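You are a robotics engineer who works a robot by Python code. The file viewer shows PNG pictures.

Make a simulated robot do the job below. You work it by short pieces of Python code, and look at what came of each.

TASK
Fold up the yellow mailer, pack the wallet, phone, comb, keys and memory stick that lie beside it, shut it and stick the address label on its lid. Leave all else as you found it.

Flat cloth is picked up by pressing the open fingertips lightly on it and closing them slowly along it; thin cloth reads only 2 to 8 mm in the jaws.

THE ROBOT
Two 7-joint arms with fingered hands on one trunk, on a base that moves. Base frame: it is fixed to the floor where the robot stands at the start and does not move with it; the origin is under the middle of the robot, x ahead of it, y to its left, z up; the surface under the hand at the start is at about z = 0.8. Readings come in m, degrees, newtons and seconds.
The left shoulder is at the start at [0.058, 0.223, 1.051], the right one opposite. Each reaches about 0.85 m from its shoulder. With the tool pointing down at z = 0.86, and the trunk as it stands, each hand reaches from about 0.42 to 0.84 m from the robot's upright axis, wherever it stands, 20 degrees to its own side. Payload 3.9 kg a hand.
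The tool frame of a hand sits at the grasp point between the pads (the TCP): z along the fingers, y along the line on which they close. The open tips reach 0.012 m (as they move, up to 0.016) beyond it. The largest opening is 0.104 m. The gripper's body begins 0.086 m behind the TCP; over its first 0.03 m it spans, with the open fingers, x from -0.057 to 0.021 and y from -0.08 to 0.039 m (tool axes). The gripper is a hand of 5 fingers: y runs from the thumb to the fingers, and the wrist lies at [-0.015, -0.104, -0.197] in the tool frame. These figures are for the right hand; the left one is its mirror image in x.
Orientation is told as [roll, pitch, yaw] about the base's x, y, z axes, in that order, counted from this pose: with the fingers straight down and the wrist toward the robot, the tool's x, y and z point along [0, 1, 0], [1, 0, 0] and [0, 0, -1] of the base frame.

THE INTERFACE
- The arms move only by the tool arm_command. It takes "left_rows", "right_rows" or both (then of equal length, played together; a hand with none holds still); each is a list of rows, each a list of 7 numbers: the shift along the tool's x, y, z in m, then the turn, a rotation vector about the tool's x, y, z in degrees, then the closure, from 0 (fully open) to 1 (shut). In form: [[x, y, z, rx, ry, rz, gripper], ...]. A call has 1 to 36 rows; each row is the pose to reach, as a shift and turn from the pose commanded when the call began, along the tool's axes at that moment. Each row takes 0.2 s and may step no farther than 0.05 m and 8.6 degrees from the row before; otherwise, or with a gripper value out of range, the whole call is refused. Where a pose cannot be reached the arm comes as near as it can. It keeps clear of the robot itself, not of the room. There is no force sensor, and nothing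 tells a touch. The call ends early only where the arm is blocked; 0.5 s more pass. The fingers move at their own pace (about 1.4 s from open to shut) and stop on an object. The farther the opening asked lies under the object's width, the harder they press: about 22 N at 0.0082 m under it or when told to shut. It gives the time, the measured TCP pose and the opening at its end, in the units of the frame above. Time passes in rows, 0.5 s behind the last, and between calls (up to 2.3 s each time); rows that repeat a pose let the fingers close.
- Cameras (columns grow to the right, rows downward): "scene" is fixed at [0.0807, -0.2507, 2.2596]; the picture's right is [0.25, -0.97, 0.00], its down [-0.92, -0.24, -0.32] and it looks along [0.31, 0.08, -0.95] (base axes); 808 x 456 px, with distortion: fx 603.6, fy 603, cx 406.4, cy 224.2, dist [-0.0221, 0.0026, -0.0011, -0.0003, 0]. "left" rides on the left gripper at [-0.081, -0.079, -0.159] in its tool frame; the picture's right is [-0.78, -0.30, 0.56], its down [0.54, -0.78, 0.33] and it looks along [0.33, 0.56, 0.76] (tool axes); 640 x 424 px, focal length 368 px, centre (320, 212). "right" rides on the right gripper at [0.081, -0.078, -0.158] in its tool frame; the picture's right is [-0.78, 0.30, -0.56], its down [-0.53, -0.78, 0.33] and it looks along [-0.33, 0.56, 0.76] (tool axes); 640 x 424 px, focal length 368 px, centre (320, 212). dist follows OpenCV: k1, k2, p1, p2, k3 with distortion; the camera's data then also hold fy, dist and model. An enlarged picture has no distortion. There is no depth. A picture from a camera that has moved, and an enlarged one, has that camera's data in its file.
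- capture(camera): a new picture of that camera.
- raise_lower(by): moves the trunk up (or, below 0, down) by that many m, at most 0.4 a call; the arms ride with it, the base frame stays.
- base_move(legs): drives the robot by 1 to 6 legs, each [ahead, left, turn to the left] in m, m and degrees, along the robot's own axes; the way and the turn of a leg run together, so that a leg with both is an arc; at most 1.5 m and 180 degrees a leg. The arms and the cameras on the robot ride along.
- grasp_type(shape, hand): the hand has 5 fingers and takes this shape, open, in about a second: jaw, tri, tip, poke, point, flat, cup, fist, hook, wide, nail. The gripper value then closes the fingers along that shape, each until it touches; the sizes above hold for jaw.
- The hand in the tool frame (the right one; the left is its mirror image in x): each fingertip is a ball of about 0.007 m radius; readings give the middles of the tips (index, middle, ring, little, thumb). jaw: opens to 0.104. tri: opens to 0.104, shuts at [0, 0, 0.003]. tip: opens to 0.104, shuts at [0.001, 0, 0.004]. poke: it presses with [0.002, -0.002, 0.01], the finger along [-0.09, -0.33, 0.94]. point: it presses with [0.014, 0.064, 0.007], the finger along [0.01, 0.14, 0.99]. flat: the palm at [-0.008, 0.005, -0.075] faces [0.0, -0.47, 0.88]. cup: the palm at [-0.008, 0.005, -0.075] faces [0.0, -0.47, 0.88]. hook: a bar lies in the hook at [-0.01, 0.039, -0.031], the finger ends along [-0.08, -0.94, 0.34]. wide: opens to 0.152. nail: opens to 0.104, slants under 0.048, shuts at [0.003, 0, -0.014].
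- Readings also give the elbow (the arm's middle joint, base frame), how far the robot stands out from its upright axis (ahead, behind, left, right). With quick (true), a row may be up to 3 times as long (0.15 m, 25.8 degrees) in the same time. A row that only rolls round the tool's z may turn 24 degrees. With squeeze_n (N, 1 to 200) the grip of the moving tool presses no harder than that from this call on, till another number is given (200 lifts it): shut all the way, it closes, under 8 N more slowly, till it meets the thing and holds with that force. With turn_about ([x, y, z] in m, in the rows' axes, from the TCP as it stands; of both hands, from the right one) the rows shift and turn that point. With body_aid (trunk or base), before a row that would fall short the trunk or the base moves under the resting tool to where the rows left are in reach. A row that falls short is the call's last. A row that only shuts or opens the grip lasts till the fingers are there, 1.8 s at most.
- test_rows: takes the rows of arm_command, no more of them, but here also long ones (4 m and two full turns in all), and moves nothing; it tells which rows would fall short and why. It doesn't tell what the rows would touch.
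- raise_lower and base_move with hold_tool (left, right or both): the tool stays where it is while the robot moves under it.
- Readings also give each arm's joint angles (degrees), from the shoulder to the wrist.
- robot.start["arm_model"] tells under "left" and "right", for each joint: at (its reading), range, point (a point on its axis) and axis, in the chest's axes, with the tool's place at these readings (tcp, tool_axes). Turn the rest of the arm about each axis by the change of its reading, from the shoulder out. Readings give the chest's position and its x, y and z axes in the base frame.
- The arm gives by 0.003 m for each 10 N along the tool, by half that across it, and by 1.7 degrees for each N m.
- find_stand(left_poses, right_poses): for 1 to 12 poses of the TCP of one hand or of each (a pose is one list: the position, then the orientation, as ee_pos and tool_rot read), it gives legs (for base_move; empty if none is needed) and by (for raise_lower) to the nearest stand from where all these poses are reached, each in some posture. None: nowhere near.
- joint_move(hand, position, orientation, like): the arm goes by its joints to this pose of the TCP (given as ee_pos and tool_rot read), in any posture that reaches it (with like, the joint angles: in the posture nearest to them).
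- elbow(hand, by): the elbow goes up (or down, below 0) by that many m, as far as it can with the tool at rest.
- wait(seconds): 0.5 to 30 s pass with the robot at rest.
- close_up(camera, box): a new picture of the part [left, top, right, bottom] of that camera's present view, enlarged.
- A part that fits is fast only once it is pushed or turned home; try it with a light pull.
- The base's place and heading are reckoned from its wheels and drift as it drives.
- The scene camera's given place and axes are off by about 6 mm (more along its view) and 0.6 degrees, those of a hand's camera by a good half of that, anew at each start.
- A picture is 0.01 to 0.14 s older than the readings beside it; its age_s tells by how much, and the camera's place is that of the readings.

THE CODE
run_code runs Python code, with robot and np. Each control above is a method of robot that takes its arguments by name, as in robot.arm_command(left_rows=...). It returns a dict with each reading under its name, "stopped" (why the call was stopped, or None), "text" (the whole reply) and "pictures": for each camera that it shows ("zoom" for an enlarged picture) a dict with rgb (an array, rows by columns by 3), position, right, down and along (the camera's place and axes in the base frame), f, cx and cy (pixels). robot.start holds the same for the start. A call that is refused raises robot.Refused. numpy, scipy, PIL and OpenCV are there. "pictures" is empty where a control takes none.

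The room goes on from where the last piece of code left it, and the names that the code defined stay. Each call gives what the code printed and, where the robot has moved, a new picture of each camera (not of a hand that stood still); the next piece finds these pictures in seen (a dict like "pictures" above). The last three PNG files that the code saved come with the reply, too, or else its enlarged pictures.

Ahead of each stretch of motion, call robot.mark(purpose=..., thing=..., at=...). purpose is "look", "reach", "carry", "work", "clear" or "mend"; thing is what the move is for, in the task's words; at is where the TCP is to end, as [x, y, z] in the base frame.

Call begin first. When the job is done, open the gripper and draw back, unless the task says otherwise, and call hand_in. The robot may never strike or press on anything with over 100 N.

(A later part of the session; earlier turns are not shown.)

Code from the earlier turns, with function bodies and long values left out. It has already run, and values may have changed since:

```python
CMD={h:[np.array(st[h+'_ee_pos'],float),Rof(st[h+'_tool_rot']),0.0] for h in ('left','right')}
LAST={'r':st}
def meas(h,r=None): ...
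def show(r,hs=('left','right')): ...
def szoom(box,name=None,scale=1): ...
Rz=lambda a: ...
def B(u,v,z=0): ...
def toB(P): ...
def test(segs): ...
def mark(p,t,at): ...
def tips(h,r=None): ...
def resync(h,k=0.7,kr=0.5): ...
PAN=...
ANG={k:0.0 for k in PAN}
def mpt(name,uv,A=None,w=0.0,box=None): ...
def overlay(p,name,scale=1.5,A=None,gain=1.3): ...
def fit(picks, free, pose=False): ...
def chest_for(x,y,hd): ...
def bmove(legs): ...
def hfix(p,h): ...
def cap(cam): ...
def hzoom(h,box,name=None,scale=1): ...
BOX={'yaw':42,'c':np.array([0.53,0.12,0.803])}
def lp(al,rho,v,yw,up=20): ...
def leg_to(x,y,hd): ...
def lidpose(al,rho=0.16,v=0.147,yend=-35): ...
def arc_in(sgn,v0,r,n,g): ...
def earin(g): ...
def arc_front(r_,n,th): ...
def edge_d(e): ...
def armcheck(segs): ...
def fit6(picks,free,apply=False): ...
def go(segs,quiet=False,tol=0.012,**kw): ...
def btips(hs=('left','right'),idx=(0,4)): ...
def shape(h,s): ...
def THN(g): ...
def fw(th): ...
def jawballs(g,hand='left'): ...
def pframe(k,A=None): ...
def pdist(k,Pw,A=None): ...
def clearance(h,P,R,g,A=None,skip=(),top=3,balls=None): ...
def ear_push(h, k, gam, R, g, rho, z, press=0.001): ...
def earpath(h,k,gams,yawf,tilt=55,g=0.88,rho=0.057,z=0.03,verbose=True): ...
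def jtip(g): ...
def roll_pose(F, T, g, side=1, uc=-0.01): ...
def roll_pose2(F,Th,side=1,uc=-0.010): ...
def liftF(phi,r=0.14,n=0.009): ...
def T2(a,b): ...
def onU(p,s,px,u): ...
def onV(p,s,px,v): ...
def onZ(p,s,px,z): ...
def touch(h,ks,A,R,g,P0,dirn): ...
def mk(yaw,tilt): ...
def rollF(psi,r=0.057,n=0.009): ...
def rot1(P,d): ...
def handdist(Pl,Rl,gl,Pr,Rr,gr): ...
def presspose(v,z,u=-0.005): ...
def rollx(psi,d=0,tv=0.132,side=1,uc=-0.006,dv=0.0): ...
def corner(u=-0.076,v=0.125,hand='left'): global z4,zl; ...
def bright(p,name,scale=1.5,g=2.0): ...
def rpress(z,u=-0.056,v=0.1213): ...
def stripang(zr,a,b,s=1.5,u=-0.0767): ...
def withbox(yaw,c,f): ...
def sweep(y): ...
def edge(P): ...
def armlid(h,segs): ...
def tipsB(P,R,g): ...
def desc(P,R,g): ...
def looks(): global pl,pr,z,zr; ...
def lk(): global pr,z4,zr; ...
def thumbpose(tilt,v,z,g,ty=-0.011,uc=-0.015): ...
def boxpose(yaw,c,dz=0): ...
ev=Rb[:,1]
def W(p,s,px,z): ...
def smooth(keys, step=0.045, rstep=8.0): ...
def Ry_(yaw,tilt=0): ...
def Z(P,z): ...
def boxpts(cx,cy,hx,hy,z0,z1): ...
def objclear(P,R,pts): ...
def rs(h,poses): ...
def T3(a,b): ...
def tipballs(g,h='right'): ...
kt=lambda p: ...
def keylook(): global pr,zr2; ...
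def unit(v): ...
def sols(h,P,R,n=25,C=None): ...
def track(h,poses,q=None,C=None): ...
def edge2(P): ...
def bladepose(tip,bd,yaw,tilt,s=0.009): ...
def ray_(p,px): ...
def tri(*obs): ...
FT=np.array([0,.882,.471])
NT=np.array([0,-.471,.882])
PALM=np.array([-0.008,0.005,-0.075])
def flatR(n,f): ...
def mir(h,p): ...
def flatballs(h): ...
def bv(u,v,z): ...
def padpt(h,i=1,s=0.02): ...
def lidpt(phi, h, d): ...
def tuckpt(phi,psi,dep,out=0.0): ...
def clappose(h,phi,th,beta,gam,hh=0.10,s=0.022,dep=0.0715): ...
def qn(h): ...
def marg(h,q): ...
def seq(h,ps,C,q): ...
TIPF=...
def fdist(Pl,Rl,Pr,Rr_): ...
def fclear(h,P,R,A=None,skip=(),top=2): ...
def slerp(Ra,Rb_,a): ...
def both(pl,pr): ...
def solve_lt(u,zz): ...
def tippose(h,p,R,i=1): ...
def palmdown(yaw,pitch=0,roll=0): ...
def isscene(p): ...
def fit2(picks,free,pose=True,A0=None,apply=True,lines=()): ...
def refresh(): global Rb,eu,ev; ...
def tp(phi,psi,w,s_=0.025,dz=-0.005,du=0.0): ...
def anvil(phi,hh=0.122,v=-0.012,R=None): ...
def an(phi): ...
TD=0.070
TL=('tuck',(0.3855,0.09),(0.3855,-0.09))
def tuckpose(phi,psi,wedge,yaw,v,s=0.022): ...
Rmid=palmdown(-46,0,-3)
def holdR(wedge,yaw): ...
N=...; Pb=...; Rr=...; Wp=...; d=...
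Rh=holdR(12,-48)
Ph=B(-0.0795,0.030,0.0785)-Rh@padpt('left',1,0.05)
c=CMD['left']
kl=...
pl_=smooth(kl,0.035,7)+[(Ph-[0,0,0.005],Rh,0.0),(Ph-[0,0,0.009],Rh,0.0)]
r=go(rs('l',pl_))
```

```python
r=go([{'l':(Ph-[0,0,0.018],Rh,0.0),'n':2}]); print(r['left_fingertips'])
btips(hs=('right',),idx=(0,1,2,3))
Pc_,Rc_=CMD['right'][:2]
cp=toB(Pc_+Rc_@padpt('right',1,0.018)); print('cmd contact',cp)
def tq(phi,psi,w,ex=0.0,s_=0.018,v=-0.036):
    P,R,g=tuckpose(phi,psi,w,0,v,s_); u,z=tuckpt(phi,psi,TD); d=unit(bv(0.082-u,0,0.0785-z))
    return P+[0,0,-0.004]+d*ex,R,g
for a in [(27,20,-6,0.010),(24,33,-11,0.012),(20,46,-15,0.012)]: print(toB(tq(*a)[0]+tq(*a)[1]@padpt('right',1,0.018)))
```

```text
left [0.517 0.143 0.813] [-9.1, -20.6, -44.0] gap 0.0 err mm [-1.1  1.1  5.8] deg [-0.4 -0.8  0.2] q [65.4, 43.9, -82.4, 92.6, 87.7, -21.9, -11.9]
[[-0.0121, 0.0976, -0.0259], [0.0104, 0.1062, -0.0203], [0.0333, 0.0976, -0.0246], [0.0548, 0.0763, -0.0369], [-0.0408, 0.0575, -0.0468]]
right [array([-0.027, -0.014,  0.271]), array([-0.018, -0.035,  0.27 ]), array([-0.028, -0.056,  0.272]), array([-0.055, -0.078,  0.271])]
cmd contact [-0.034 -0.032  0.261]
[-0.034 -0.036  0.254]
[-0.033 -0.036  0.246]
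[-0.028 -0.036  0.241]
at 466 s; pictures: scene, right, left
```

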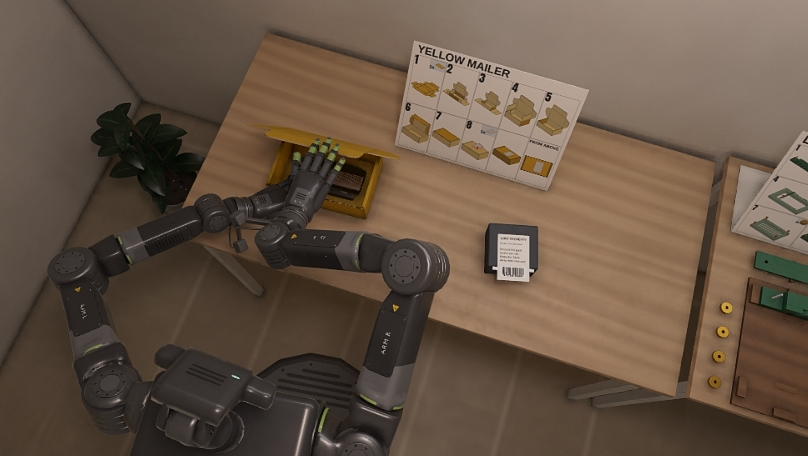

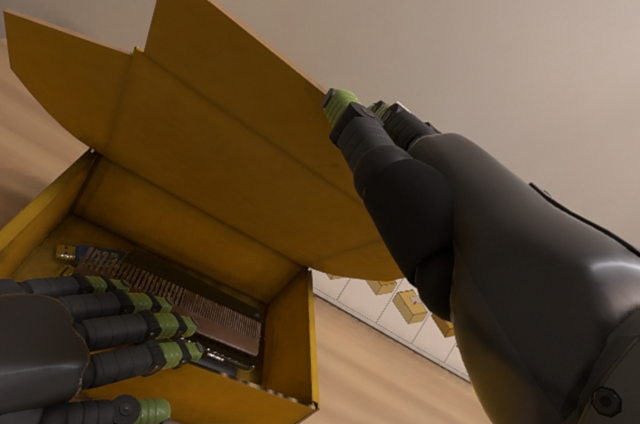

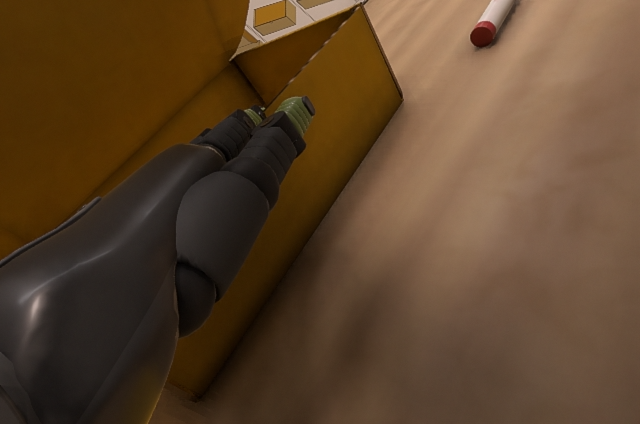

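```python
mark('work','mailer lid tuck flap',tq(8,100,-15)[0])
sg=[{'r':tq(*a),'n':1} for a in [(27,20,-6,0.010),(24,33,-11,0.013),(21,44,-15,0.016)]]
r=go(sg); show(r); print(r['right_fingertips'])
s=szoom([230,110,400,240],'z1.png')
```

```text
!! t: 467.1
left_ee_pos: [0.5167, 0.1426, 0.8145]
left_tool_rot: [-9.0, -20.9, -44.0]
left_finger_gap: 0.0
left_shape: flat
left_fingertips: [[-0.0121, 0.0952, -0.0232], [0.011, 0.1061, -0.0184], [0.0329, 0.0976, -0.0241], [0.0548, 0.0763, -0.0369], [-0.0408, 0.0575, -0.0468]]
left_joint angles: [65.6, 43.8, -82.8, 92.4, 88.4, -21.5, -12.4]
left_elbow: [0.2096, 0.4844, 1.0223]
right_ee_pos: [0.5619, 0.0679, 0.977]
right_tool_rot: [0.1, -45.8, 0.4]
right_finger_gap: 0.0
right_shape: flat
right_fingertips: [[0.0119, 0.0986, -0.0276], [-0.0106, 0.1079, -0.0213], [-0.0331, 0.0996, -0.0266], [-0.0549,
right [0.562 0.068 0.977] [0.1, -45.8, 0.4] gap 0.0 err mm [-3.8 -1.3 12.3] deg [ 0.1 -2.7  0.4] q [104.8, 11.2, -120.9, 108.0, 12.5, -92.8, 121.4]
Traceback (most recent call last):
  File "code301", line 3, in <module>
    r=go(sg); show(r); print(r['right_fingertips'])
  File "code81", line 10, in go
    print('!!',r['text'][:600]); show(r,list(out)); raise RuntimeError('fell short')
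                                                    ^^^^^^^^^^^^^^^^^^^^^^^^^^^^^^^^
RuntimeError: fell short
at 467 s; pictures: scene, right
```

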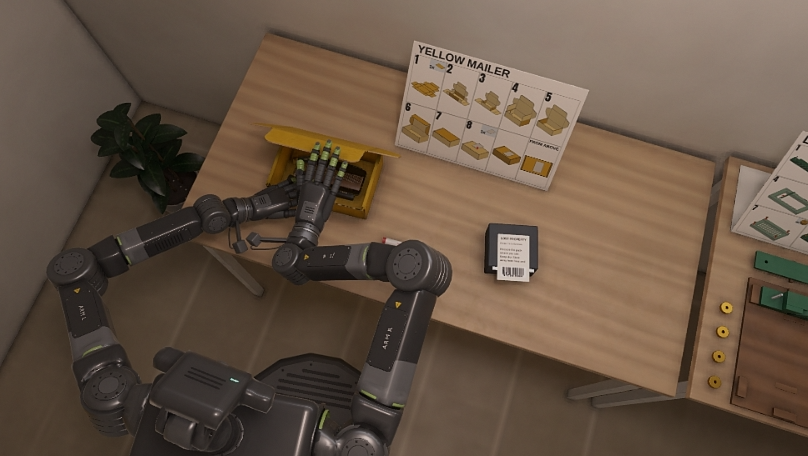

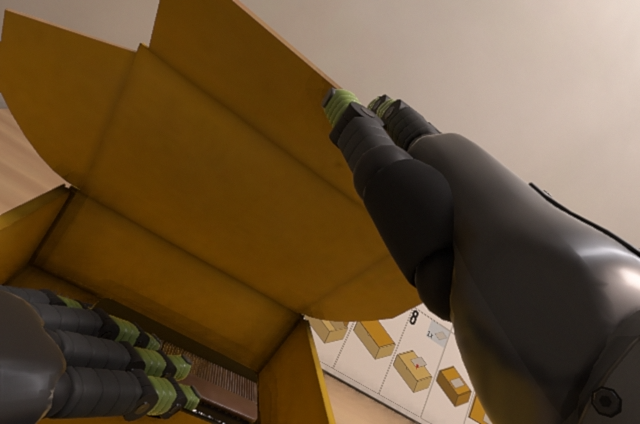

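```python
r=LAST['r']; print(r['stopped']); print(r['text'][1100:])
s=szoom([230,110,400,240],'z1.png'); pr=cap('right')
btips(hs=('right',),idx=(0,1,2,3))
print(toB(CMD['right'][0]), toB(tq(21,44,-15,0.016)[0]))
```

```text
None

right [array([-0.031, -0.014,  0.264]), array([-0.02 , -0.036,  0.266]), array([-0.03 , -0.059,  0.264]), array([-0.054, -0.081,  0.253])]
[-0.076 -0.025  0.162] [-0.076 -0.025  0.162]
at 468 s; pictures: z1.png
```

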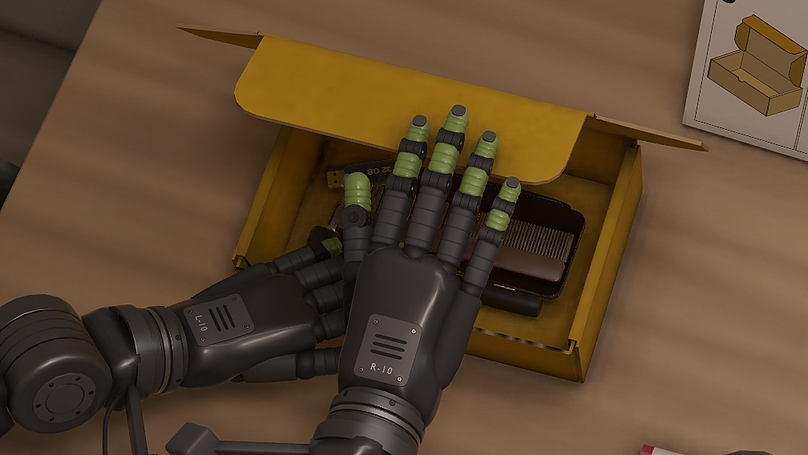

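```python
pr=cap('right'); bright(pr,'z2.png',1,1.3)
for px in [(590,115),(263,35)]: print('crease',np.round(onZ(s,1,px,0.227),4))
for px in [(290,124),(525,181)]: print('edge',np.round(onZ(s,1,px,0.252),4))
print(np.round(toB(np.array(pr['position'])),4), np.round(toB(CMD['right'][0]+CMD['right'][1]@np.array([0.081,-0.078,-0.158])),4))
```

```text
crease [ 0.022 -0.114  0.227]
crease [0.022 0.111 0.227]
edge [-0.046  0.064  0.252]
edge [-0.045 -0.092  0.252]
[-0.247  0.051  0.227] [-0.241  0.056  0.224]
at 468 s; pictures: z2.png
```

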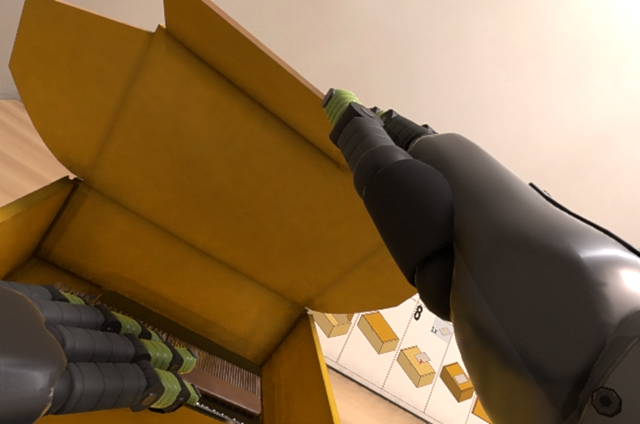

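```python
seqs=[(18,55,-15,0.015),(14,66,-15,0.013),(10,77,-15,0.012),(5,88,-15,0.011),(1,98,-15,0.010),(-3,106,-15,0.009)]
sg=[{'r':tq(*a,s_=0.022),'n':1} for a in seqs]
print([fdist(*meas('left'),x['r'][0],x['r'][1]) for x in sg])
r=go(sg+[{'r':sg[-1]['r'],'n':2}],tol=0.025); show(r); print(r['right_fingertips'])
s=szoom([230,90,400,220],'z1.png')
```

```text
[(49, 'cam', 'cam'), (47, 'cam', 'cam'), (46, 'cam', 'cam'), (48, 'cam', 'cam'), (51, 'cam', 'cam'), (56, 'cam', 'cam')]
right [0.622 0.067 0.938] [0.3, -43.9, 0.0] gap 0.0 err mm [-0.5 -2.5  3.1] deg [ 0.2 -0.8  0.2] q [97.7, 12.1, -118.2, 94.5, 7.9, -82.4, 117.1]
left [0.516 0.143 0.812] [-9.0, -20.3, -44.2] gap 0.0 err mm [-1.9  0.9  5.1] deg [-0.1 -0.7  0.1] q [66.3, 44.0, -83.1, 93.1, 87.4, -22.0, -11.1]
right [0.622 0.067 0.938] [0.3, -43.9, 0.0] gap 0.0 err mm [-0.5 -2.5  3.1] deg [ 0.2 -0.8  0.2] q [97.7, 12.1, -118.2, 94.5, 7.9, -82.4, 117.1]
[[0.011, 0.0949, -0.0215], [-0.0092, 0.1062, -0.0201], [-0.0333, 0.0963, -0.0225], [-0.0549, 0.0746, -0.0362], [0.0399, 0.0564, -0.0472]]
at 470 s; pictures: scene, right, left, z1.png
```

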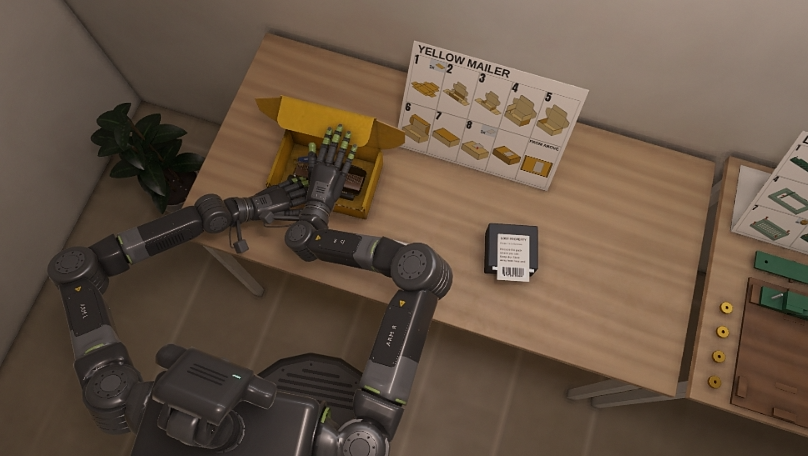

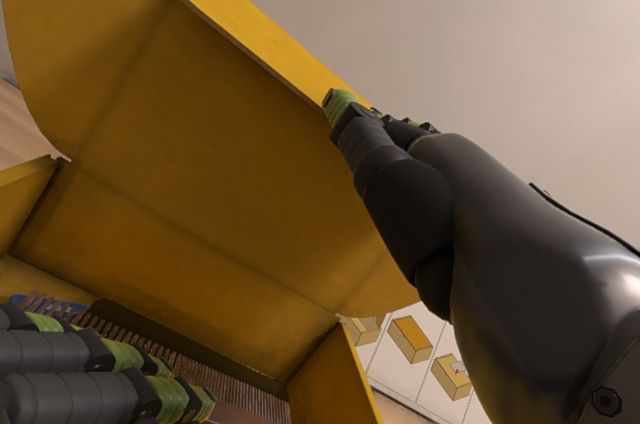

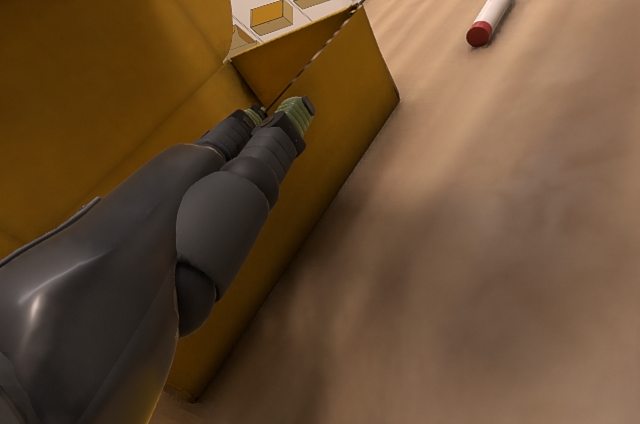

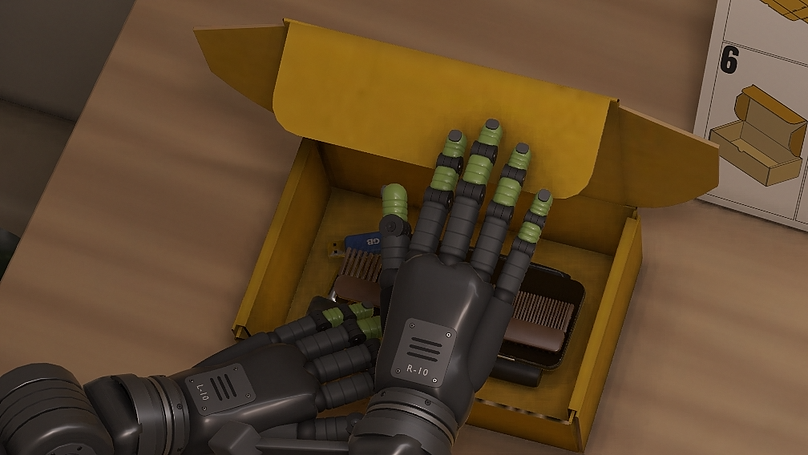

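```python
for px in [(617,101),(287,20)]: print('crease',np.round(onZ(s,1,px,0.234),4))
for px in [(310,137),(570,197)]: print('edge',np.round(onZ(s,1,px,0.212),4))
ANG.update(lid=0,tuck=108)
def flappose(h,phi,th,beta,gam=35,lean=8,hh=0.062,dep=0.0665,s=0.024,fi=1):
    sg_=1 if h=='left' else -1
    b=np.radians(beta); n=bv(-np.sin(b),-sg_*np.cos(b),0); f0=bv(np.cos(b),-sg_*np.sin(b),0)
    l=np.radians(lean); up=np.array([0,0,1.])*np.cos(l)-n*np.sin(l); n=n*np.cos(l)+np.array([0,0,1.])*np.sin(l)
    f=f0*np.cos(np.radians(gam))-up*np.sin(np.radians(gam))
    R=flatR(n,f); t=np.radians(th)
    u,z=lidpt(phi,hh,dep*np.sin(t)-0.0015*np.cos(t)); v=sg_*(0.114+dep*np.cos(t)+0.0015*np.sin(t))
    return B(u,v,z)-R@padpt(h,fi,s),R,0.0
DRAG=np.array([-0.055,0.0,0.0])
box0=dict(BOX)
BOX['c']=box0['c']+DRAG
for th,be,ph in [(0,55,6),(15,52,12),(30,45,10),(50,35,6),(70,24,3),(95,12,2)]:
    P,R,g=flappose('right',ph,th,be); A_=dict(ANG);A_.update(lid=ph+1,tuck=75,flR=th)
    print(th,fclear('right',P,R,A_,top=3),fdist(CMD['left'][0]+DRAG,Rh,P,R),seq('right',[(P,R,g)],None,np.array([75,65,-65,95,100,-50,75.]))[:2])
Pf0,Rf0,_=flappose('right',6,0,55)
Pw=Pf0+bv(0.005,-0.04,0.01)
BOX.update(box0)
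c=CMD['right']
R1=slerp(c[1],Rf0,0.15); R2=slerp(c[1],Rf0,0.55)
kr=[(c[0],c[1],0.0),(c[0]+[-0.004,0,0.035],c[1],0.0),(tippose('right',B(0.02,-0.10,0.30),R1),R1,0.0),(tippose('right',B(0.0,-0.225,0.245),R2),R2,0.0),(Pw,Rf0,0.0)]
pr_=smooth(kr)
n0=5
pl_=[(CMD['left'][0]+DRAG*np.clip((i-3)/6,0,1),Rh,0.0) for i in range(len(pr_))]
for i,(P,R,g) in enumerate(pr_):
    BOX['c']=box0['c']+DRAG*np.clip((i-3)/6,0,1); A_=dict(ANG);A_.update(lid=6,tuck=70)
    print(np.round(P,3),fclear('right',P,R,A_),fdist(pl_[i][0],Rh,P,R))
BOX.update(box0)
test(both(pl_,pr_))
```

```text
crease [ 0.083 -0.115  0.234]
crease [0.084 0.114 0.234]
edge [0.015 0.079 0.212]
edge [ 0.018 -0.101  0.212]
0 [(-2.1, 'flR', 'f1_2'), (41.7, 'lid', 'f1_0'), (51.6, 'outR', 'f1_0')] (207, 'f1_0', 'f1_0') ([(0, 36)], array([ 74.375,  37.834, -59.381,  51.396, 127.958, -78.461,  35.024]))
15 [(-2.3, 'flR', 'f1_1'), (37.7, 'lid', 'f0_0'), (46.7, 'outR', 'f1_0')] (191, 'f1_0', 'f1_0') ([(0, 36)], array([ 70.178,  44.403, -59.361,  65.616, 128.064, -69.999,  40.978]))
30 [(-3.4, 'flR', 'f1_0'), (34.8, 'lid', 'f0_0'), (42.4, 'outR', 'f1_0')] (180, 'f1_0', 'f1_0') ([(0, 39)], array([ 66.899,  49.998, -60.051,  79.353, 125.001, -57.398,  50.502]))
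50 [(-5.2, 'flR', 'f1_0'), (32.5, 'lid', 'f0_0'), (34.0, 'outR', 'f2_0')] (163, 'f1_0', 'f2_0') ([(0, 50)], array([ 65.81 ,  54.489, -63.29 ,  94.095, 113.783, -41.399,  68.978]))
70 [(-7.4, 'flR', 'f1_0'), (23.3, 'outR', 'f2_0'), (23.3, 'stR', 'f2_0')] (140, 'f0_0', 'f3_0') ([(0, 39)], array([ 68.959,  55.152, -70.068, 105.468,  84.983, -30.184, 104.577]))
95 [(-10.2, 'flR', 'f0_0'), (19.6, 'inR', 'f3_0'), (19.6, 'stR', 'f3_0')] (108, 'f1_0', 'f3_0') ([(0, 27)], array([ 65.574,  47.969, -67.145, 112.356,  45.944, -39.475, 144.906]))
[0.617 0.068 0.978] [(-8.8, 'tuck', 'f1_3'), (27.5, 'lid', 'f1_0')] (85, 'cam', 'cam')
[0.598 0.044 1.016] [(17.4, 'tuck', 'f3_0'), (57.1, 'lid', 'f1_0')] (147, 'cam', 'cam')
[0.579 0.013 1.036] [(38.9, 'tuck', 'f1_1'), (71.7, 'lid', 'f1_0')] (203, 'cam', 'cam')
[ 0.568 -0.013  1.04 ] [(38.5, 'tuck', 'f0_0'), (70.9, 'lid', 'f1_0')] (244, 'f4_0', 'f4_3')
[ 0.557 -0.04   1.043] [(44.4, 'tuck', 'f0_0'), (72.8, 'lid', 'f1_0')] (258, 'f0_0', 'f4_0')
[ 0.548 -0.067  1.046] [(58.3, 'tuck', 'f0_0'), (73.0, 'flR', 'f1_0')] (271, 'f0_0', 'f0_0')
[ 0.541 -0.089  1.047] [(67.7, 'flR', 'f1_0'), (74.6, 'tuck', 'f0_0')] (280, 'f0_0', 'f0_0')
[ 0.537 -0.105  1.048] [(60.7, 'flR', 'f1_0'), (87.1, 'tuck', 'f0_0')] (286, 'f0_0', 'f0_0')
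[ 0.536 -0.113  1.048] [(50.6, 'flR', 'f1_0'), (91.8, 'tuck', 'f0_0')] (286, 'f1_0', 'f1_0')
[ 0.539 -0.118  1.046] [(39.2, 'flR', 'f1_0'), (90.8, 'lid', 'f0_0')] (282, 'f1_0', 'f1_0')
[ 0.545 -0.122  1.041] [(32.7, 'flR', 'f1_0'), (90.4, 'lid', 'f0_0')] (273, 'f1_0', 'f1_0')
[ 0.554 -0.126  1.035] [(23.7, 'flR', 'f0_0'), (89.5, 'lid', 'f0_0')] (265, 'f1_0', 'f1_0')
[ 0.566 -0.128  1.026] [(18.3, 'flR', 'f0_0'), (87.4, 'lid', 'f0_0')] (257, 'f1_0', 'f1_0')
[ 0.582 -0.13   1.016] [(16.6, 'flR', 'f0_0'), (84.6, 'lid', 'f0_0')] (249, 'f1_0', 'f1_0')
[ 0.6   -0.131  1.006] [(19.3, 'flR', 'f0_0'), (81.8, 'lid', 'f1_0')] (243, 'f1_0', 'f1_0')
15 rows: every row is in reach
left fingertips at the last pose, as now bent (base frame): [[0.516, 0.08, 0.867], [0.538, 0.087, 0.861], [0.549, 0.11, 0.858], [0.547, 0.143, 0.86], [0.464, 0.095, 0.877]]
right fingertips at the last pose, as now bent (base frame): [[0.688, -0.112, 0.965], [0.686, -0.114, 0.942], [0.671, -0.13, 0.929], [0.652, -0.157, 0.925], [0.685, -0.136, 1.014]]
at 470 s; pictures: scene
```

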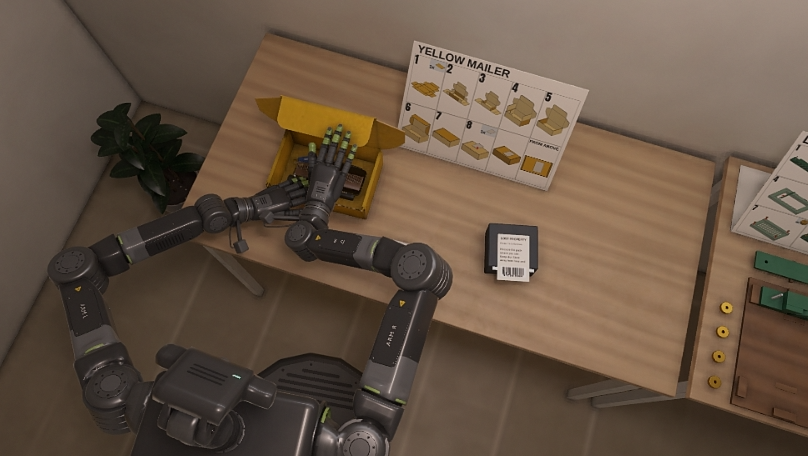

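```python
mark('reach','mailer lid right flap',Pw)
r=go(both(pl_,pr_),tol=0.02)
s=szoom([230,90,420,240],'z1.png')
```

```text
left [0.464 0.142 0.812] [-9.4, -20.1, -43.9] gap 0.0 err mm [0.9 0.4 5. ] deg [-0.2 -0.3  0.2] q [62.8, 50.3, -83.3, 104.9, 71.0, -20.7, 4.9]
right [ 0.602 -0.136  1.008] [80.3, 34.2, 26.5] gap 0.0 err mm [ 2.4 -5.5  2.6] deg [ 0.4 -0.1 -0.1] q [85.9, 40.8, -84.6, 44.1, 149.1, -79.4, 24.7]
at 474 s; pictures: scene, right, left, z1.png
```

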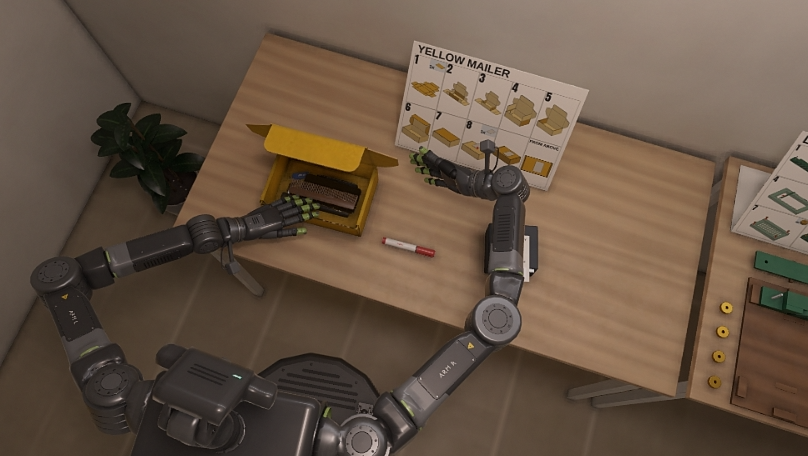

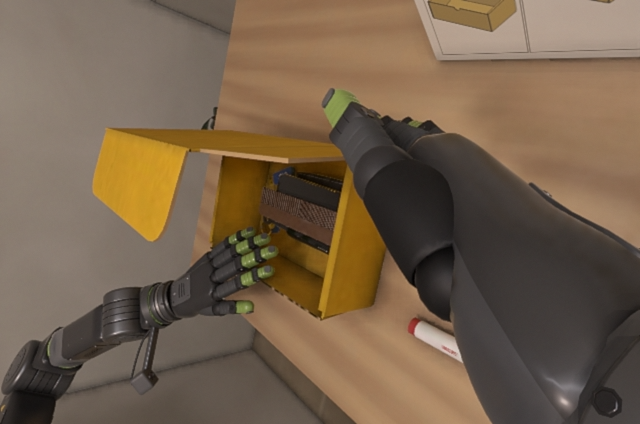

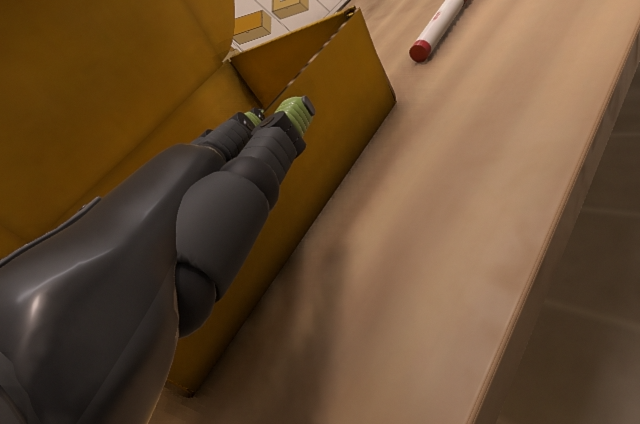

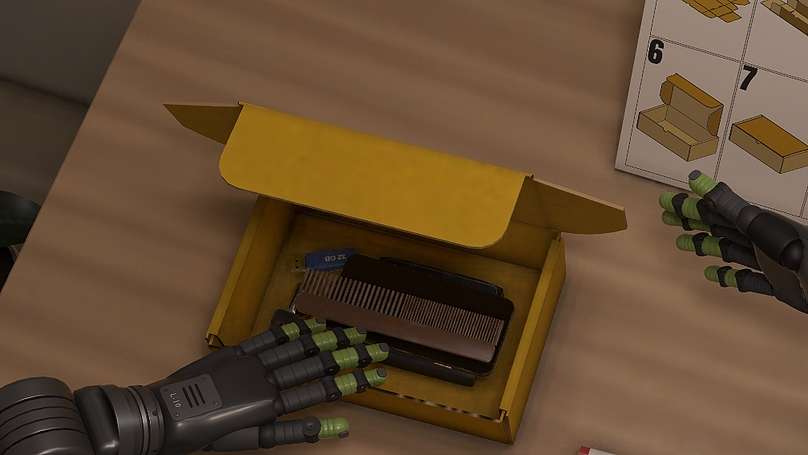

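```python
pr=cap('right'); pl=cap('left')
BOX['c']=box0['c']+DRAG
picks=[(s,(559,234),'back',(0.1595,-0.1235)),(s,(532,176),'lid',(0.3155,-0.116)),(s,(241,103),'lid',(0.3155,0.116)),(s,(512,443),'base',(-0.0795,-0.125)),(s,(500,419),'front',(-0.158,-0.1235)),(s,(209,345),'front',(-0.158,0.1235)),
 (pr,(186,150),'lid',(0.3155,-0.116)),(pr,(107,129),'lid',(0.3155,0.116)),(pr,(321,317),'front',(-0.158,-0.1235)),(s,(164,104),'flL',(0.2855,0.185)),(s,(626,210),'flR',(0.2855,-0.185)),(pl,(396,99),'base',(-0.0795,-0.125)),(pl,(191,396),'base',(-0.0795,0.125))]
lines=[(s,(250,191))+TL,(s,(470,246))+TL,(pr,(100,198))+TL,(pr,(145,236))+TL]
ANG.update(lid=8,tuck=90)
fit2(picks,['lid','tuck','flL','flR','front'],lines=lines)
overlay(s,'z1.png',1.1); overlay(pr,'z2.png',1.3)
z=hzoom('left',[310,0,400,60],'z3.png')
```

```text
{'lid': 10.6, 'tuck': 77.1, 'flL': 6.3, 'flR': 0.0, 'front': 85.1} yaw -0.15 [0.595 0.095 0.803] res [1.3 1.4 1.3 0.5 1.8 1.9 2.  8.1 4.  1.2 1.  2.9 4.1] [0.2 0.8 0.7 0. ]
at 474 s; pictures: z1.png, z2.png, z3.png
```

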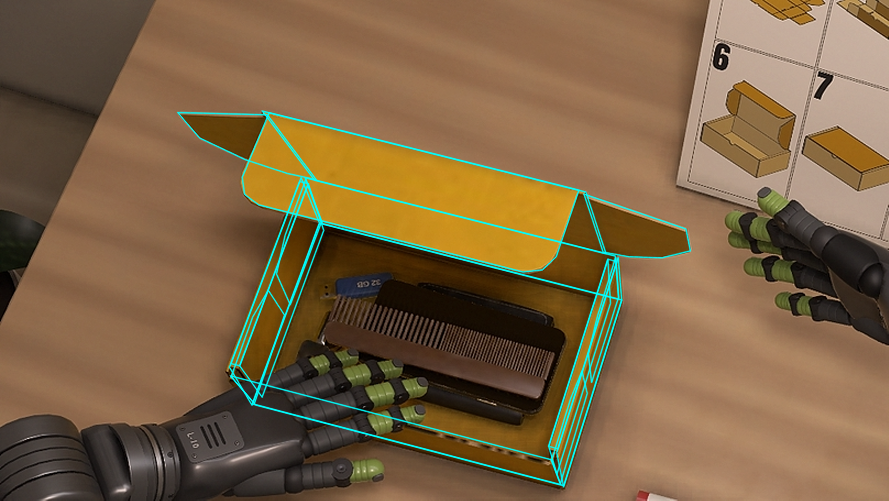

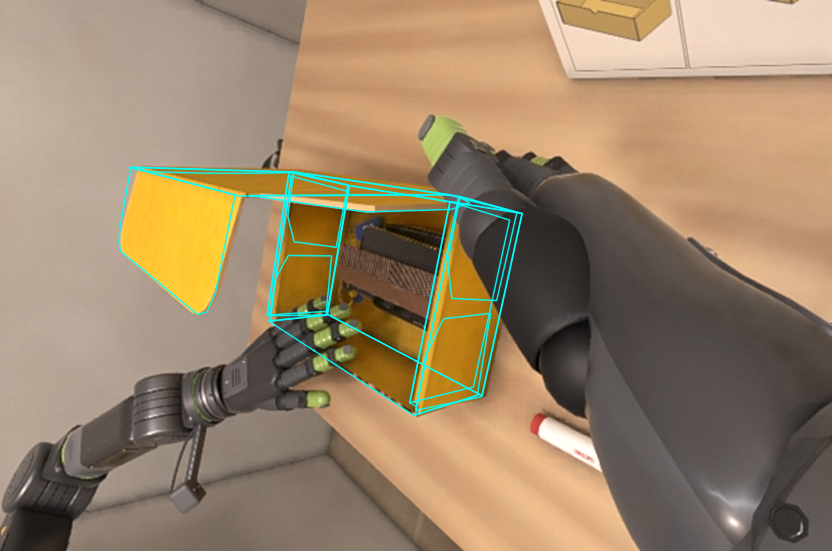

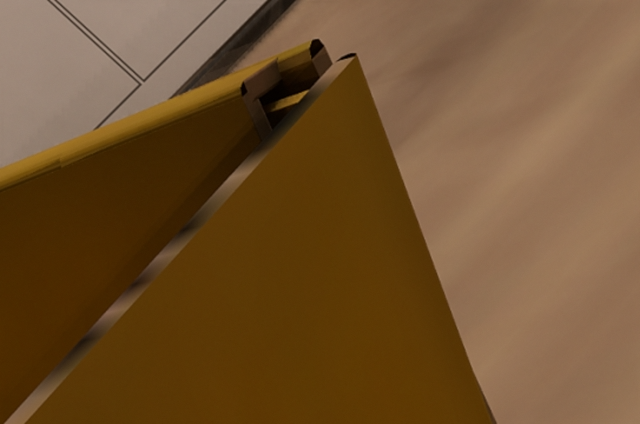

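```python
Rb=Rz(BOX['yaw'])
def flatballs(h):
    P=[];Rr=[];N=[]
    base=[(0.009,0.018),(-0.010,0.022),(-0.028,0.018),(-0.044,0.010),(0.022,-0.035)]
    for i,tp_ in enumerate(TIPF):
        b=PALM+FT*base[i][1]-NT*0.012; b[0]=base[i][0]
        for k,a in enumerate(np.linspace(0,1,14)):
            P.append(tp_*(1-a)+b*a-NT*(0.007*np.sin(np.pi*a) if i<4 else 0)); Rr.append((0.0073 if i<4 else 0.0085)+a*(0.002 if i<4 else 0.008)); N.append('f%d_%d'%(i,k))
    for x in (-0.04,-0.018,0.004):
        for ff in (0.0,-0.035,-0.07):
            b=PALM+FT*ff-NT*0.02; b[0]=x; P.append(b);Rr.append(0.02);N.append('b')
    P+= [np.array([-0.015,-0.104,-0.197]),np.array([0.081,-0.082,-0.168])];Rr+=[0.045,0.022];N+=['w','cam']
    return mir(h,np.array(P)),np.array(Rr),N
def fp(h,phi,th,beta,pen=0.003,verbose=False,**kw):
    k='flL' if h=='left' else 'flR'; sg_=1 if h=='left' else -1
    P,R,g=flappose(h,phi,th,beta,**kw); A_=dict(ANG);A_.update({'lid':phi+1,k:th})
    t=np.radians(th);a=np.radians(phi)
    nin=bv(-np.cos(t)*np.cos(a),-sg_*np.sin(t),-np.cos(t)*np.sin(a))
    Pb,Rr,N=flatballs(h); P=P-nin*0.03
    for it in range(40):
        o=pdist(k,P+Pb@R.T,A_); d=o[0]-Rr-0.0015; i=int(np.argmin(d))
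        if d[i]<2e-4: break
        P=P+nin*d[i]
    if verbose: print(h,phi,th,N[i],'h,d',np.round([o[1][i][0]-0.1595,abs(o[1][i][1])-0.114],3),fclear(h,P,R,A_,skip=(k,),top=2))
    return P+nin*pen,R,0.0
pathF=[(13,8,53),(15,20,50),(12,35,44),(8,52,35),(5,70,25),(3,85,17),(2,97,13)]
st=fp('right',9.6,0,55,pen=-0.008,verbose=True)
ps=[fp('right',*a,verbose=True) for a in pathF]
for p_ in [st]+ps: print(np.round(toB(p_[0]+p_[1]@TIPF[1]),3),np.round(toB(p_[0]+p_[1]@TIPF[0]),3))
print(toB(tips('right')[1]))
test([{'r':st,'n':2}]+[{'r':p_,'n':2} for p_ in ps])
```

```text
right 9.6 0 f1_1 h,d [0.049 0.059] [(41.0, 'lid', 'f1_0'), (50.3, 'outR', 'f1_0')]
right 13 8 f1_0 h,d [0.045 0.051] [(40.1, 'lid', 'f1_0'), (48.6, 'outR', 'f1_0')]
right 15 20 f1_0 h,d [0.044 0.051] [(37.8, 'lid', 'f0_0'), (45.2, 'outR', 'f1_0')]
right 12 35 f1_0 h,d [0.045 0.05 ] [(35.1, 'lid', 'f0_0'), (41.2, 'outR', 'f1_0')]
right 8 52 f1_0 h,d [0.045 0.049] [(33.4, 'lid', 'f0_0'), (35.5, 'outR', 'f2_0')]
right 5 70 f1_0 h,d [0.046 0.048] [(25.5, 'outR', 'f2_0'), (25.5, 'stR', 'f2_0')]
right 3 85 f1_0 h,d [0.047 0.048] [(20.7, 'outR', 'f2_0'), (20.7, 'stR', 'f2_0')]
right 2 97 f1_0 h,d [0.047 0.048] [(19.6, 'stR', 'f3_0'), (19.7, 'outR', 'f3_0')]
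[ 0.093 -0.166  0.127] [ 0.097 -0.165  0.152]
[ 0.072 -0.166  0.122] [ 0.077 -0.165  0.148]
[ 0.061 -0.164  0.119] [ 0.065 -0.163  0.144]
[ 0.051 -0.159  0.117] [ 0.055 -0.158  0.143]
[ 0.042 -0.15   0.119] [ 0.047 -0.15   0.144]
[ 0.036 -0.137  0.121] [ 0.04  -0.138  0.146]
[ 0.033 -0.125  0.123] [ 0.037 -0.127  0.148]
[ 0.032 -0.115  0.124] [ 0.037 -0.117  0.149]
[ 0.092 -0.213  0.14 ]
16 rows: every row is in reach
right fingertips at the last pose, as now bent (base frame): [[0.632, -0.022, 0.954], [0.629, -0.024, 0.929], [0.609, -0.026, 0.918], [0.576, -0.035, 0.913], [0.615, -0.039, 1.002]]
at 474 s; pictures: scene
```

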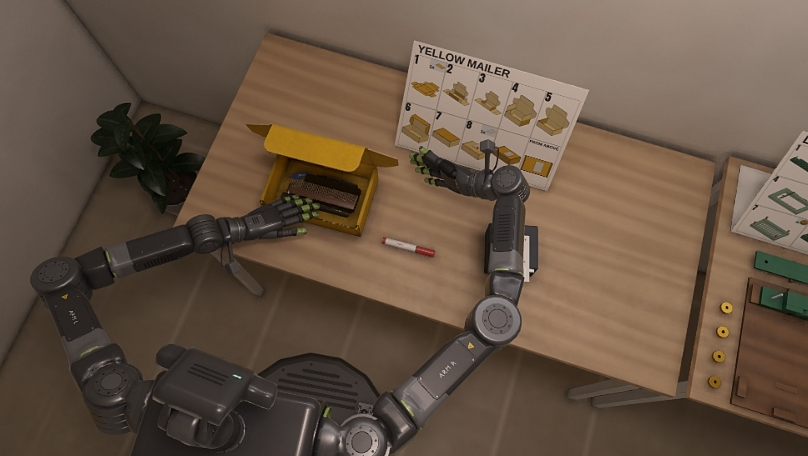

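```python
cor=np.array([-0.002,0.005,-0.002])
def C_(p,c_): return (p[0]+c_,p[1],p[2])
Lh=(CMD['left'][0]+[0.006,0,0],Rh,0.0)
mark('work','mailer lid right flap',ps[-1][0])
sg=[{'r':C_(st,cor),'l':Lh,'n':2}]+[{'r':C_(p_,cor),'n':1} for p_ in ps[:3]]
r=go(sg,tol=0.02); show(r)
s=szoom([230,90,420,240],'z1.png')
```

```text
left [0.468 0.142 0.813] [-9.3, -21.2, -44.2] gap 0.0 err mm [-1.7 -0.2  6.1] deg [-0.9 -1.1 -0. ] q [63.2, 50.1, -83.4, 104.3, 72.8, -19.8, 3.1]
right [ 0.558 -0.067  0.988] [79.6, 34.1, 14.6] gap 0.0 err mm [-0.2 -5.7  3.2] deg [-0.1 -0.5 -0.4] q [78.1, 53.1, -79.1, 81.8, 136.4, -47.9, 46.0]
left [0.468 0.142 0.813] [-9.3, -21.2, -44.2] gap 0.0 err mm [-1.7 -0.2  6.1] deg [-0.9 -1.1 -0. ] q [63.2, 50.1, -83.4, 104.3, 72.8, -19.8, 3.1]
right [ 0.558 -0.067  0.988] [79.6, 34.1, 14.6] gap 0.0 err mm [-0.2 -5.7  3.2] deg [-0.1 -0.5 -0.4] q [78.1, 53.1, -79.1, 81.8, 136.4, -47.9, 46.0]
at 476 s; pictures: scene, right, left, z1.png
```

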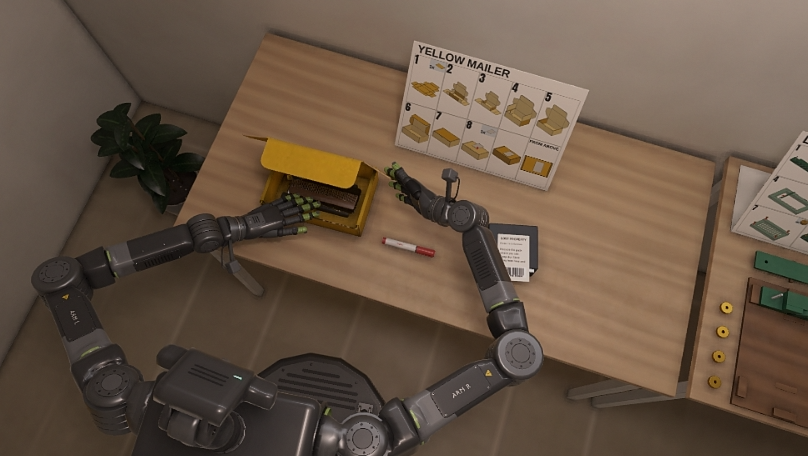

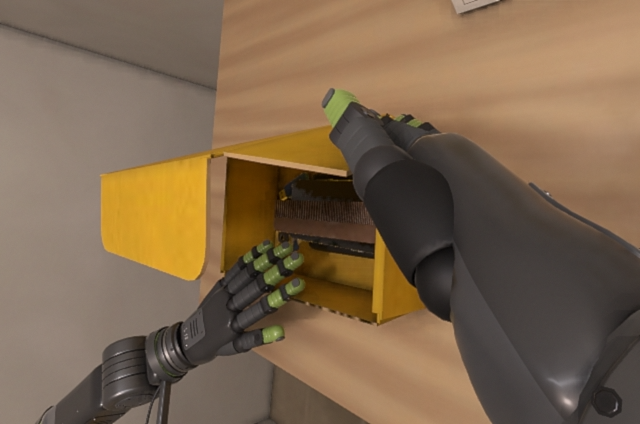

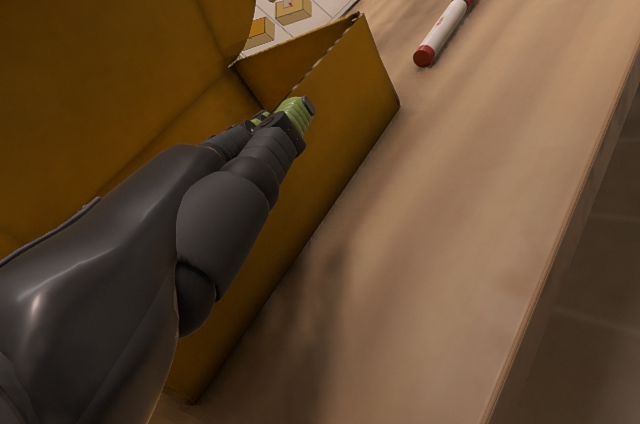

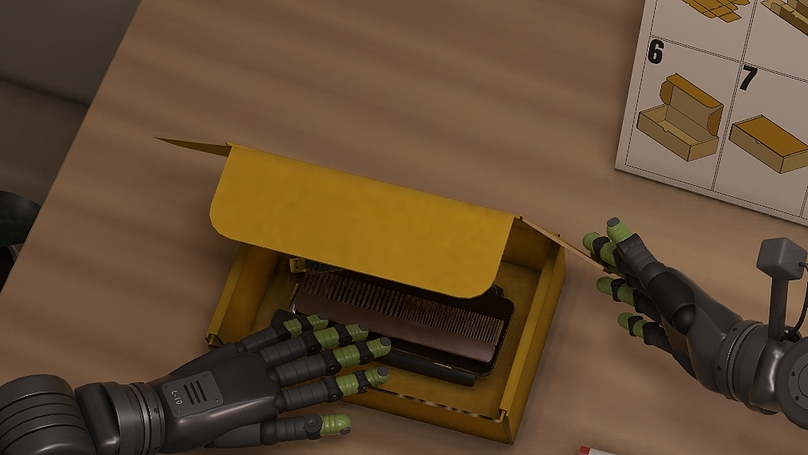

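```python
pr=cap('right')
picks=[(s,(519,216),'lid',(0.3155,-0.116)),(s,(230,144),'lid',(0.3155,0.116)),(pr,(210,154),'lid',(0.3155,-0.116)),(s,(155,139),'flL',(0.2855,0.185)),(s,(603,268),'flR',(0.2855,-0.185)),(pr,(326,172),'flR',(0.2855,-0.185))]
lines=[(s,(240,240))+TL,(s,(460,297))+TL]
ANG.update(lid=20,flR=20,front=89)
fit2(picks,['lid','tuck','flL','flR'],pose=False,lines=lines)
btips(hs=('right',),idx=(0,1,2))
z=hzoom('left',[200,0,320,80],'z3.png')
overlay(pr,'z2.png',1.3)
```

```text
{'lid': 22.2, 'tuck': 82.5, 'flL': 8.3, 'flR': 18.1} yaw -0.15 [0.595 0.095 0.803] res [2.9 1.8 2.2 0.9 1.4 7.1] [ 0.2 -0.2]
right [array([ 0.051, -0.158,  0.144]), array([ 0.053, -0.163,  0.119]), array([ 0.033, -0.173,  0.108])]
at 476 s; pictures: z3.png, z2.png
```

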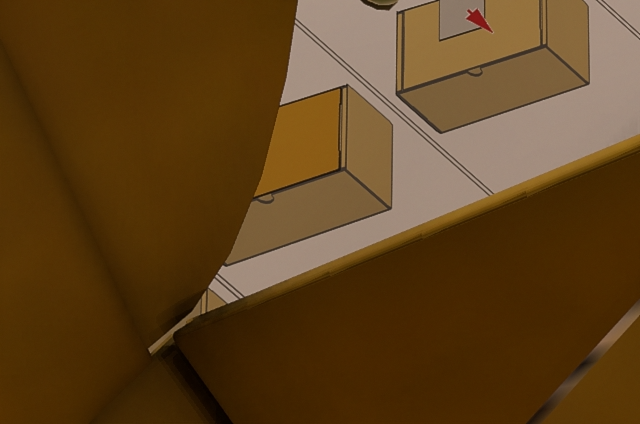

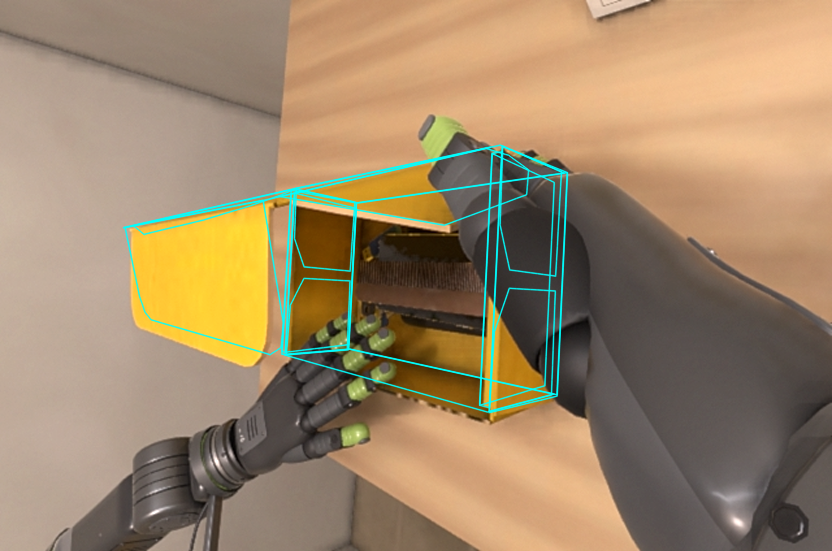

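```python
pl=cap('left')
picks+=[(s,(512,443),'base',(-0.0795,-0.125)),(s,(500,419),'front',(-0.158,-0.1235)),(s,(209,345),'front',(-0.158,0.1235)),(pl,(399,104),'base',(-0.0795,-0.125)),(pl,(193,403),'base',(-0.0795,0.125)),(pr,(379,324),'front',(-0.158,-0.1235)),(pl,(360,13),'front',(-0.158,-0.1235)),(s,(560,235),'back',(0.1595,-0.1235))]
lines+=[(pr,(195,281))+TL,(pr,(106,252))+TL]
fit2(picks,['lid','tuck','flL','flR','front'],pose=True,lines=lines)
Pb,Rr,N=flatballs('right'); Pm,Rm=meas('right'); o=pdist('flR',Pm+Pb@Rm.T); d=o[0]-Rr-0.0015
print([(N[i],round(d[i]*1000,1),np.round([o[1][i][0]-0.1595,abs(o[1][i][1])-0.114],3).tolist()) for i in range(len(N)) if d[i]<0.002])
print(LAST['r']['right_fingertips'])
z=szoom([350,150,420,200],'z1.png')
```

```text
{'lid': 22.0, 'tuck': 73.3, 'flL': 6.6, 'flR': 17.4, 'front': 85.9} yaw 0.13 [0.593 0.096 0.803] res [2.  2.9 2.8 2.4 0.7 6.2 1.  1.5 0.4 1.4 2.8 4.4 0.7 1.1] [-0.4 -1.6 -0.3 -1. ]
[('f0_0', np.float64(1.8), [0.072, 0.045]), ('f1_0', np.float64(-10.2), [0.05, 0.05]), ('f1_1', np.float64(-9.2), [0.054, 0.056]), ('f1_2', np.float64(-8.0), [0.058, 0.062]), ('f1_3', np.float64(-6.7), [0.063, 0.068]), ('f1_4', np.float64(-4.5), [0.067, 0.074]), ('f1_5', np.float64(-0.8), [0.072, 0.08])]
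[[0.0105, 0.0936, -0.021], [-0.0101, 0.1089, -0.0229], [-0.0325, 0.0973, -0.0234], [-0.0553, 0.0754, -0.0365], [0.0399, 0.0564, -0.0472]]
at 476 s; pictures: z1.png
```

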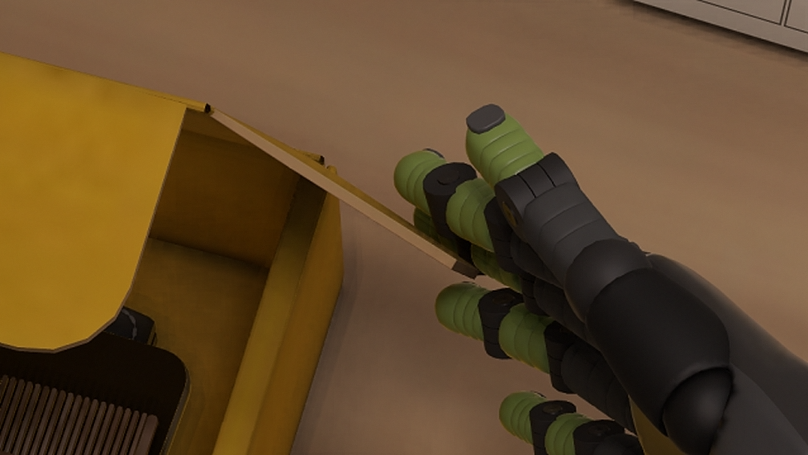

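```python
Rb=Rz(BOX['yaw'])
pathF=[(16,32,42),(12,45,37),(8,58,31),(5,72,24)]
ps=[fp('right',*a,pen=0.008,verbose=True) for a in pathF]
print(np.round(toB(CMD['right'][0]+CMD['right'][1]@TIPF[1]),3))
for p_ in ps: print(np.round(toB(p_[0]+cor+p_[1]@TIPF[1]),3))
r=go([{'r':C_(p_,cor),'n':1} for p_ in ps],tol=0.02); show(r)
s=szoom([230,90,420,240],'z1.png')
```

```text
right 16 32 f1_0 h,d [0.044 0.051] [(36.5, 'lid', 'f0_0'), (40.8, 'outR', 'f1_0')]
right 12 45 f1_0 h,d [0.044 0.05 ] [(34.4, 'lid', 'f0_0'), (37.1, 'outR', 'f1_0')]
right 8 58 f1_0 h,d [0.045 0.049] [(31.3, 'outR', 'f2_0'), (31.3, 'stR', 'f2_0')]
right 5 72 f1_0 h,d [0.046 0.048] [(24.4, 'outR', 'f2_0'), (24.4, 'stR', 'f2_0')]
[ 0.05  -0.155  0.115]
[ 0.044 -0.154  0.112]
[ 0.038 -0.146  0.113]
[ 0.034 -0.137  0.116]
[ 0.031 -0.126  0.118]
right [ 0.544 -0.011  0.99 ] [80.1, 34.7, -5.0] gap 0.0 err mm [ 1.1 -7.6  1.8] deg [ 0.2  0.2 -0.5] q [101.4, 53.9, -112.6, 105.6, 95.8, -9.9, 107.9]
left [0.469 0.141 0.812] [-9.2, -20.3, -44.0] gap 0.0 err mm [-0.8 -1.   4.4] deg [-0.2 -0.6  0.2] q [63.6, 50.0, -83.2, 104.5, 71.9, -21.0, 4.3]
right [ 0.544 -0.011  0.99 ] [80.1, 34.7, -5.0] gap 0.0 err mm [ 1.1 -7.6  1.8] deg [ 0.2  0.2 -0.5] q [101.4, 53.9, -112.6, 105.6, 95.8, -9.9, 107.9]
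at 478 s; pictures: scene, right, z1.png
```

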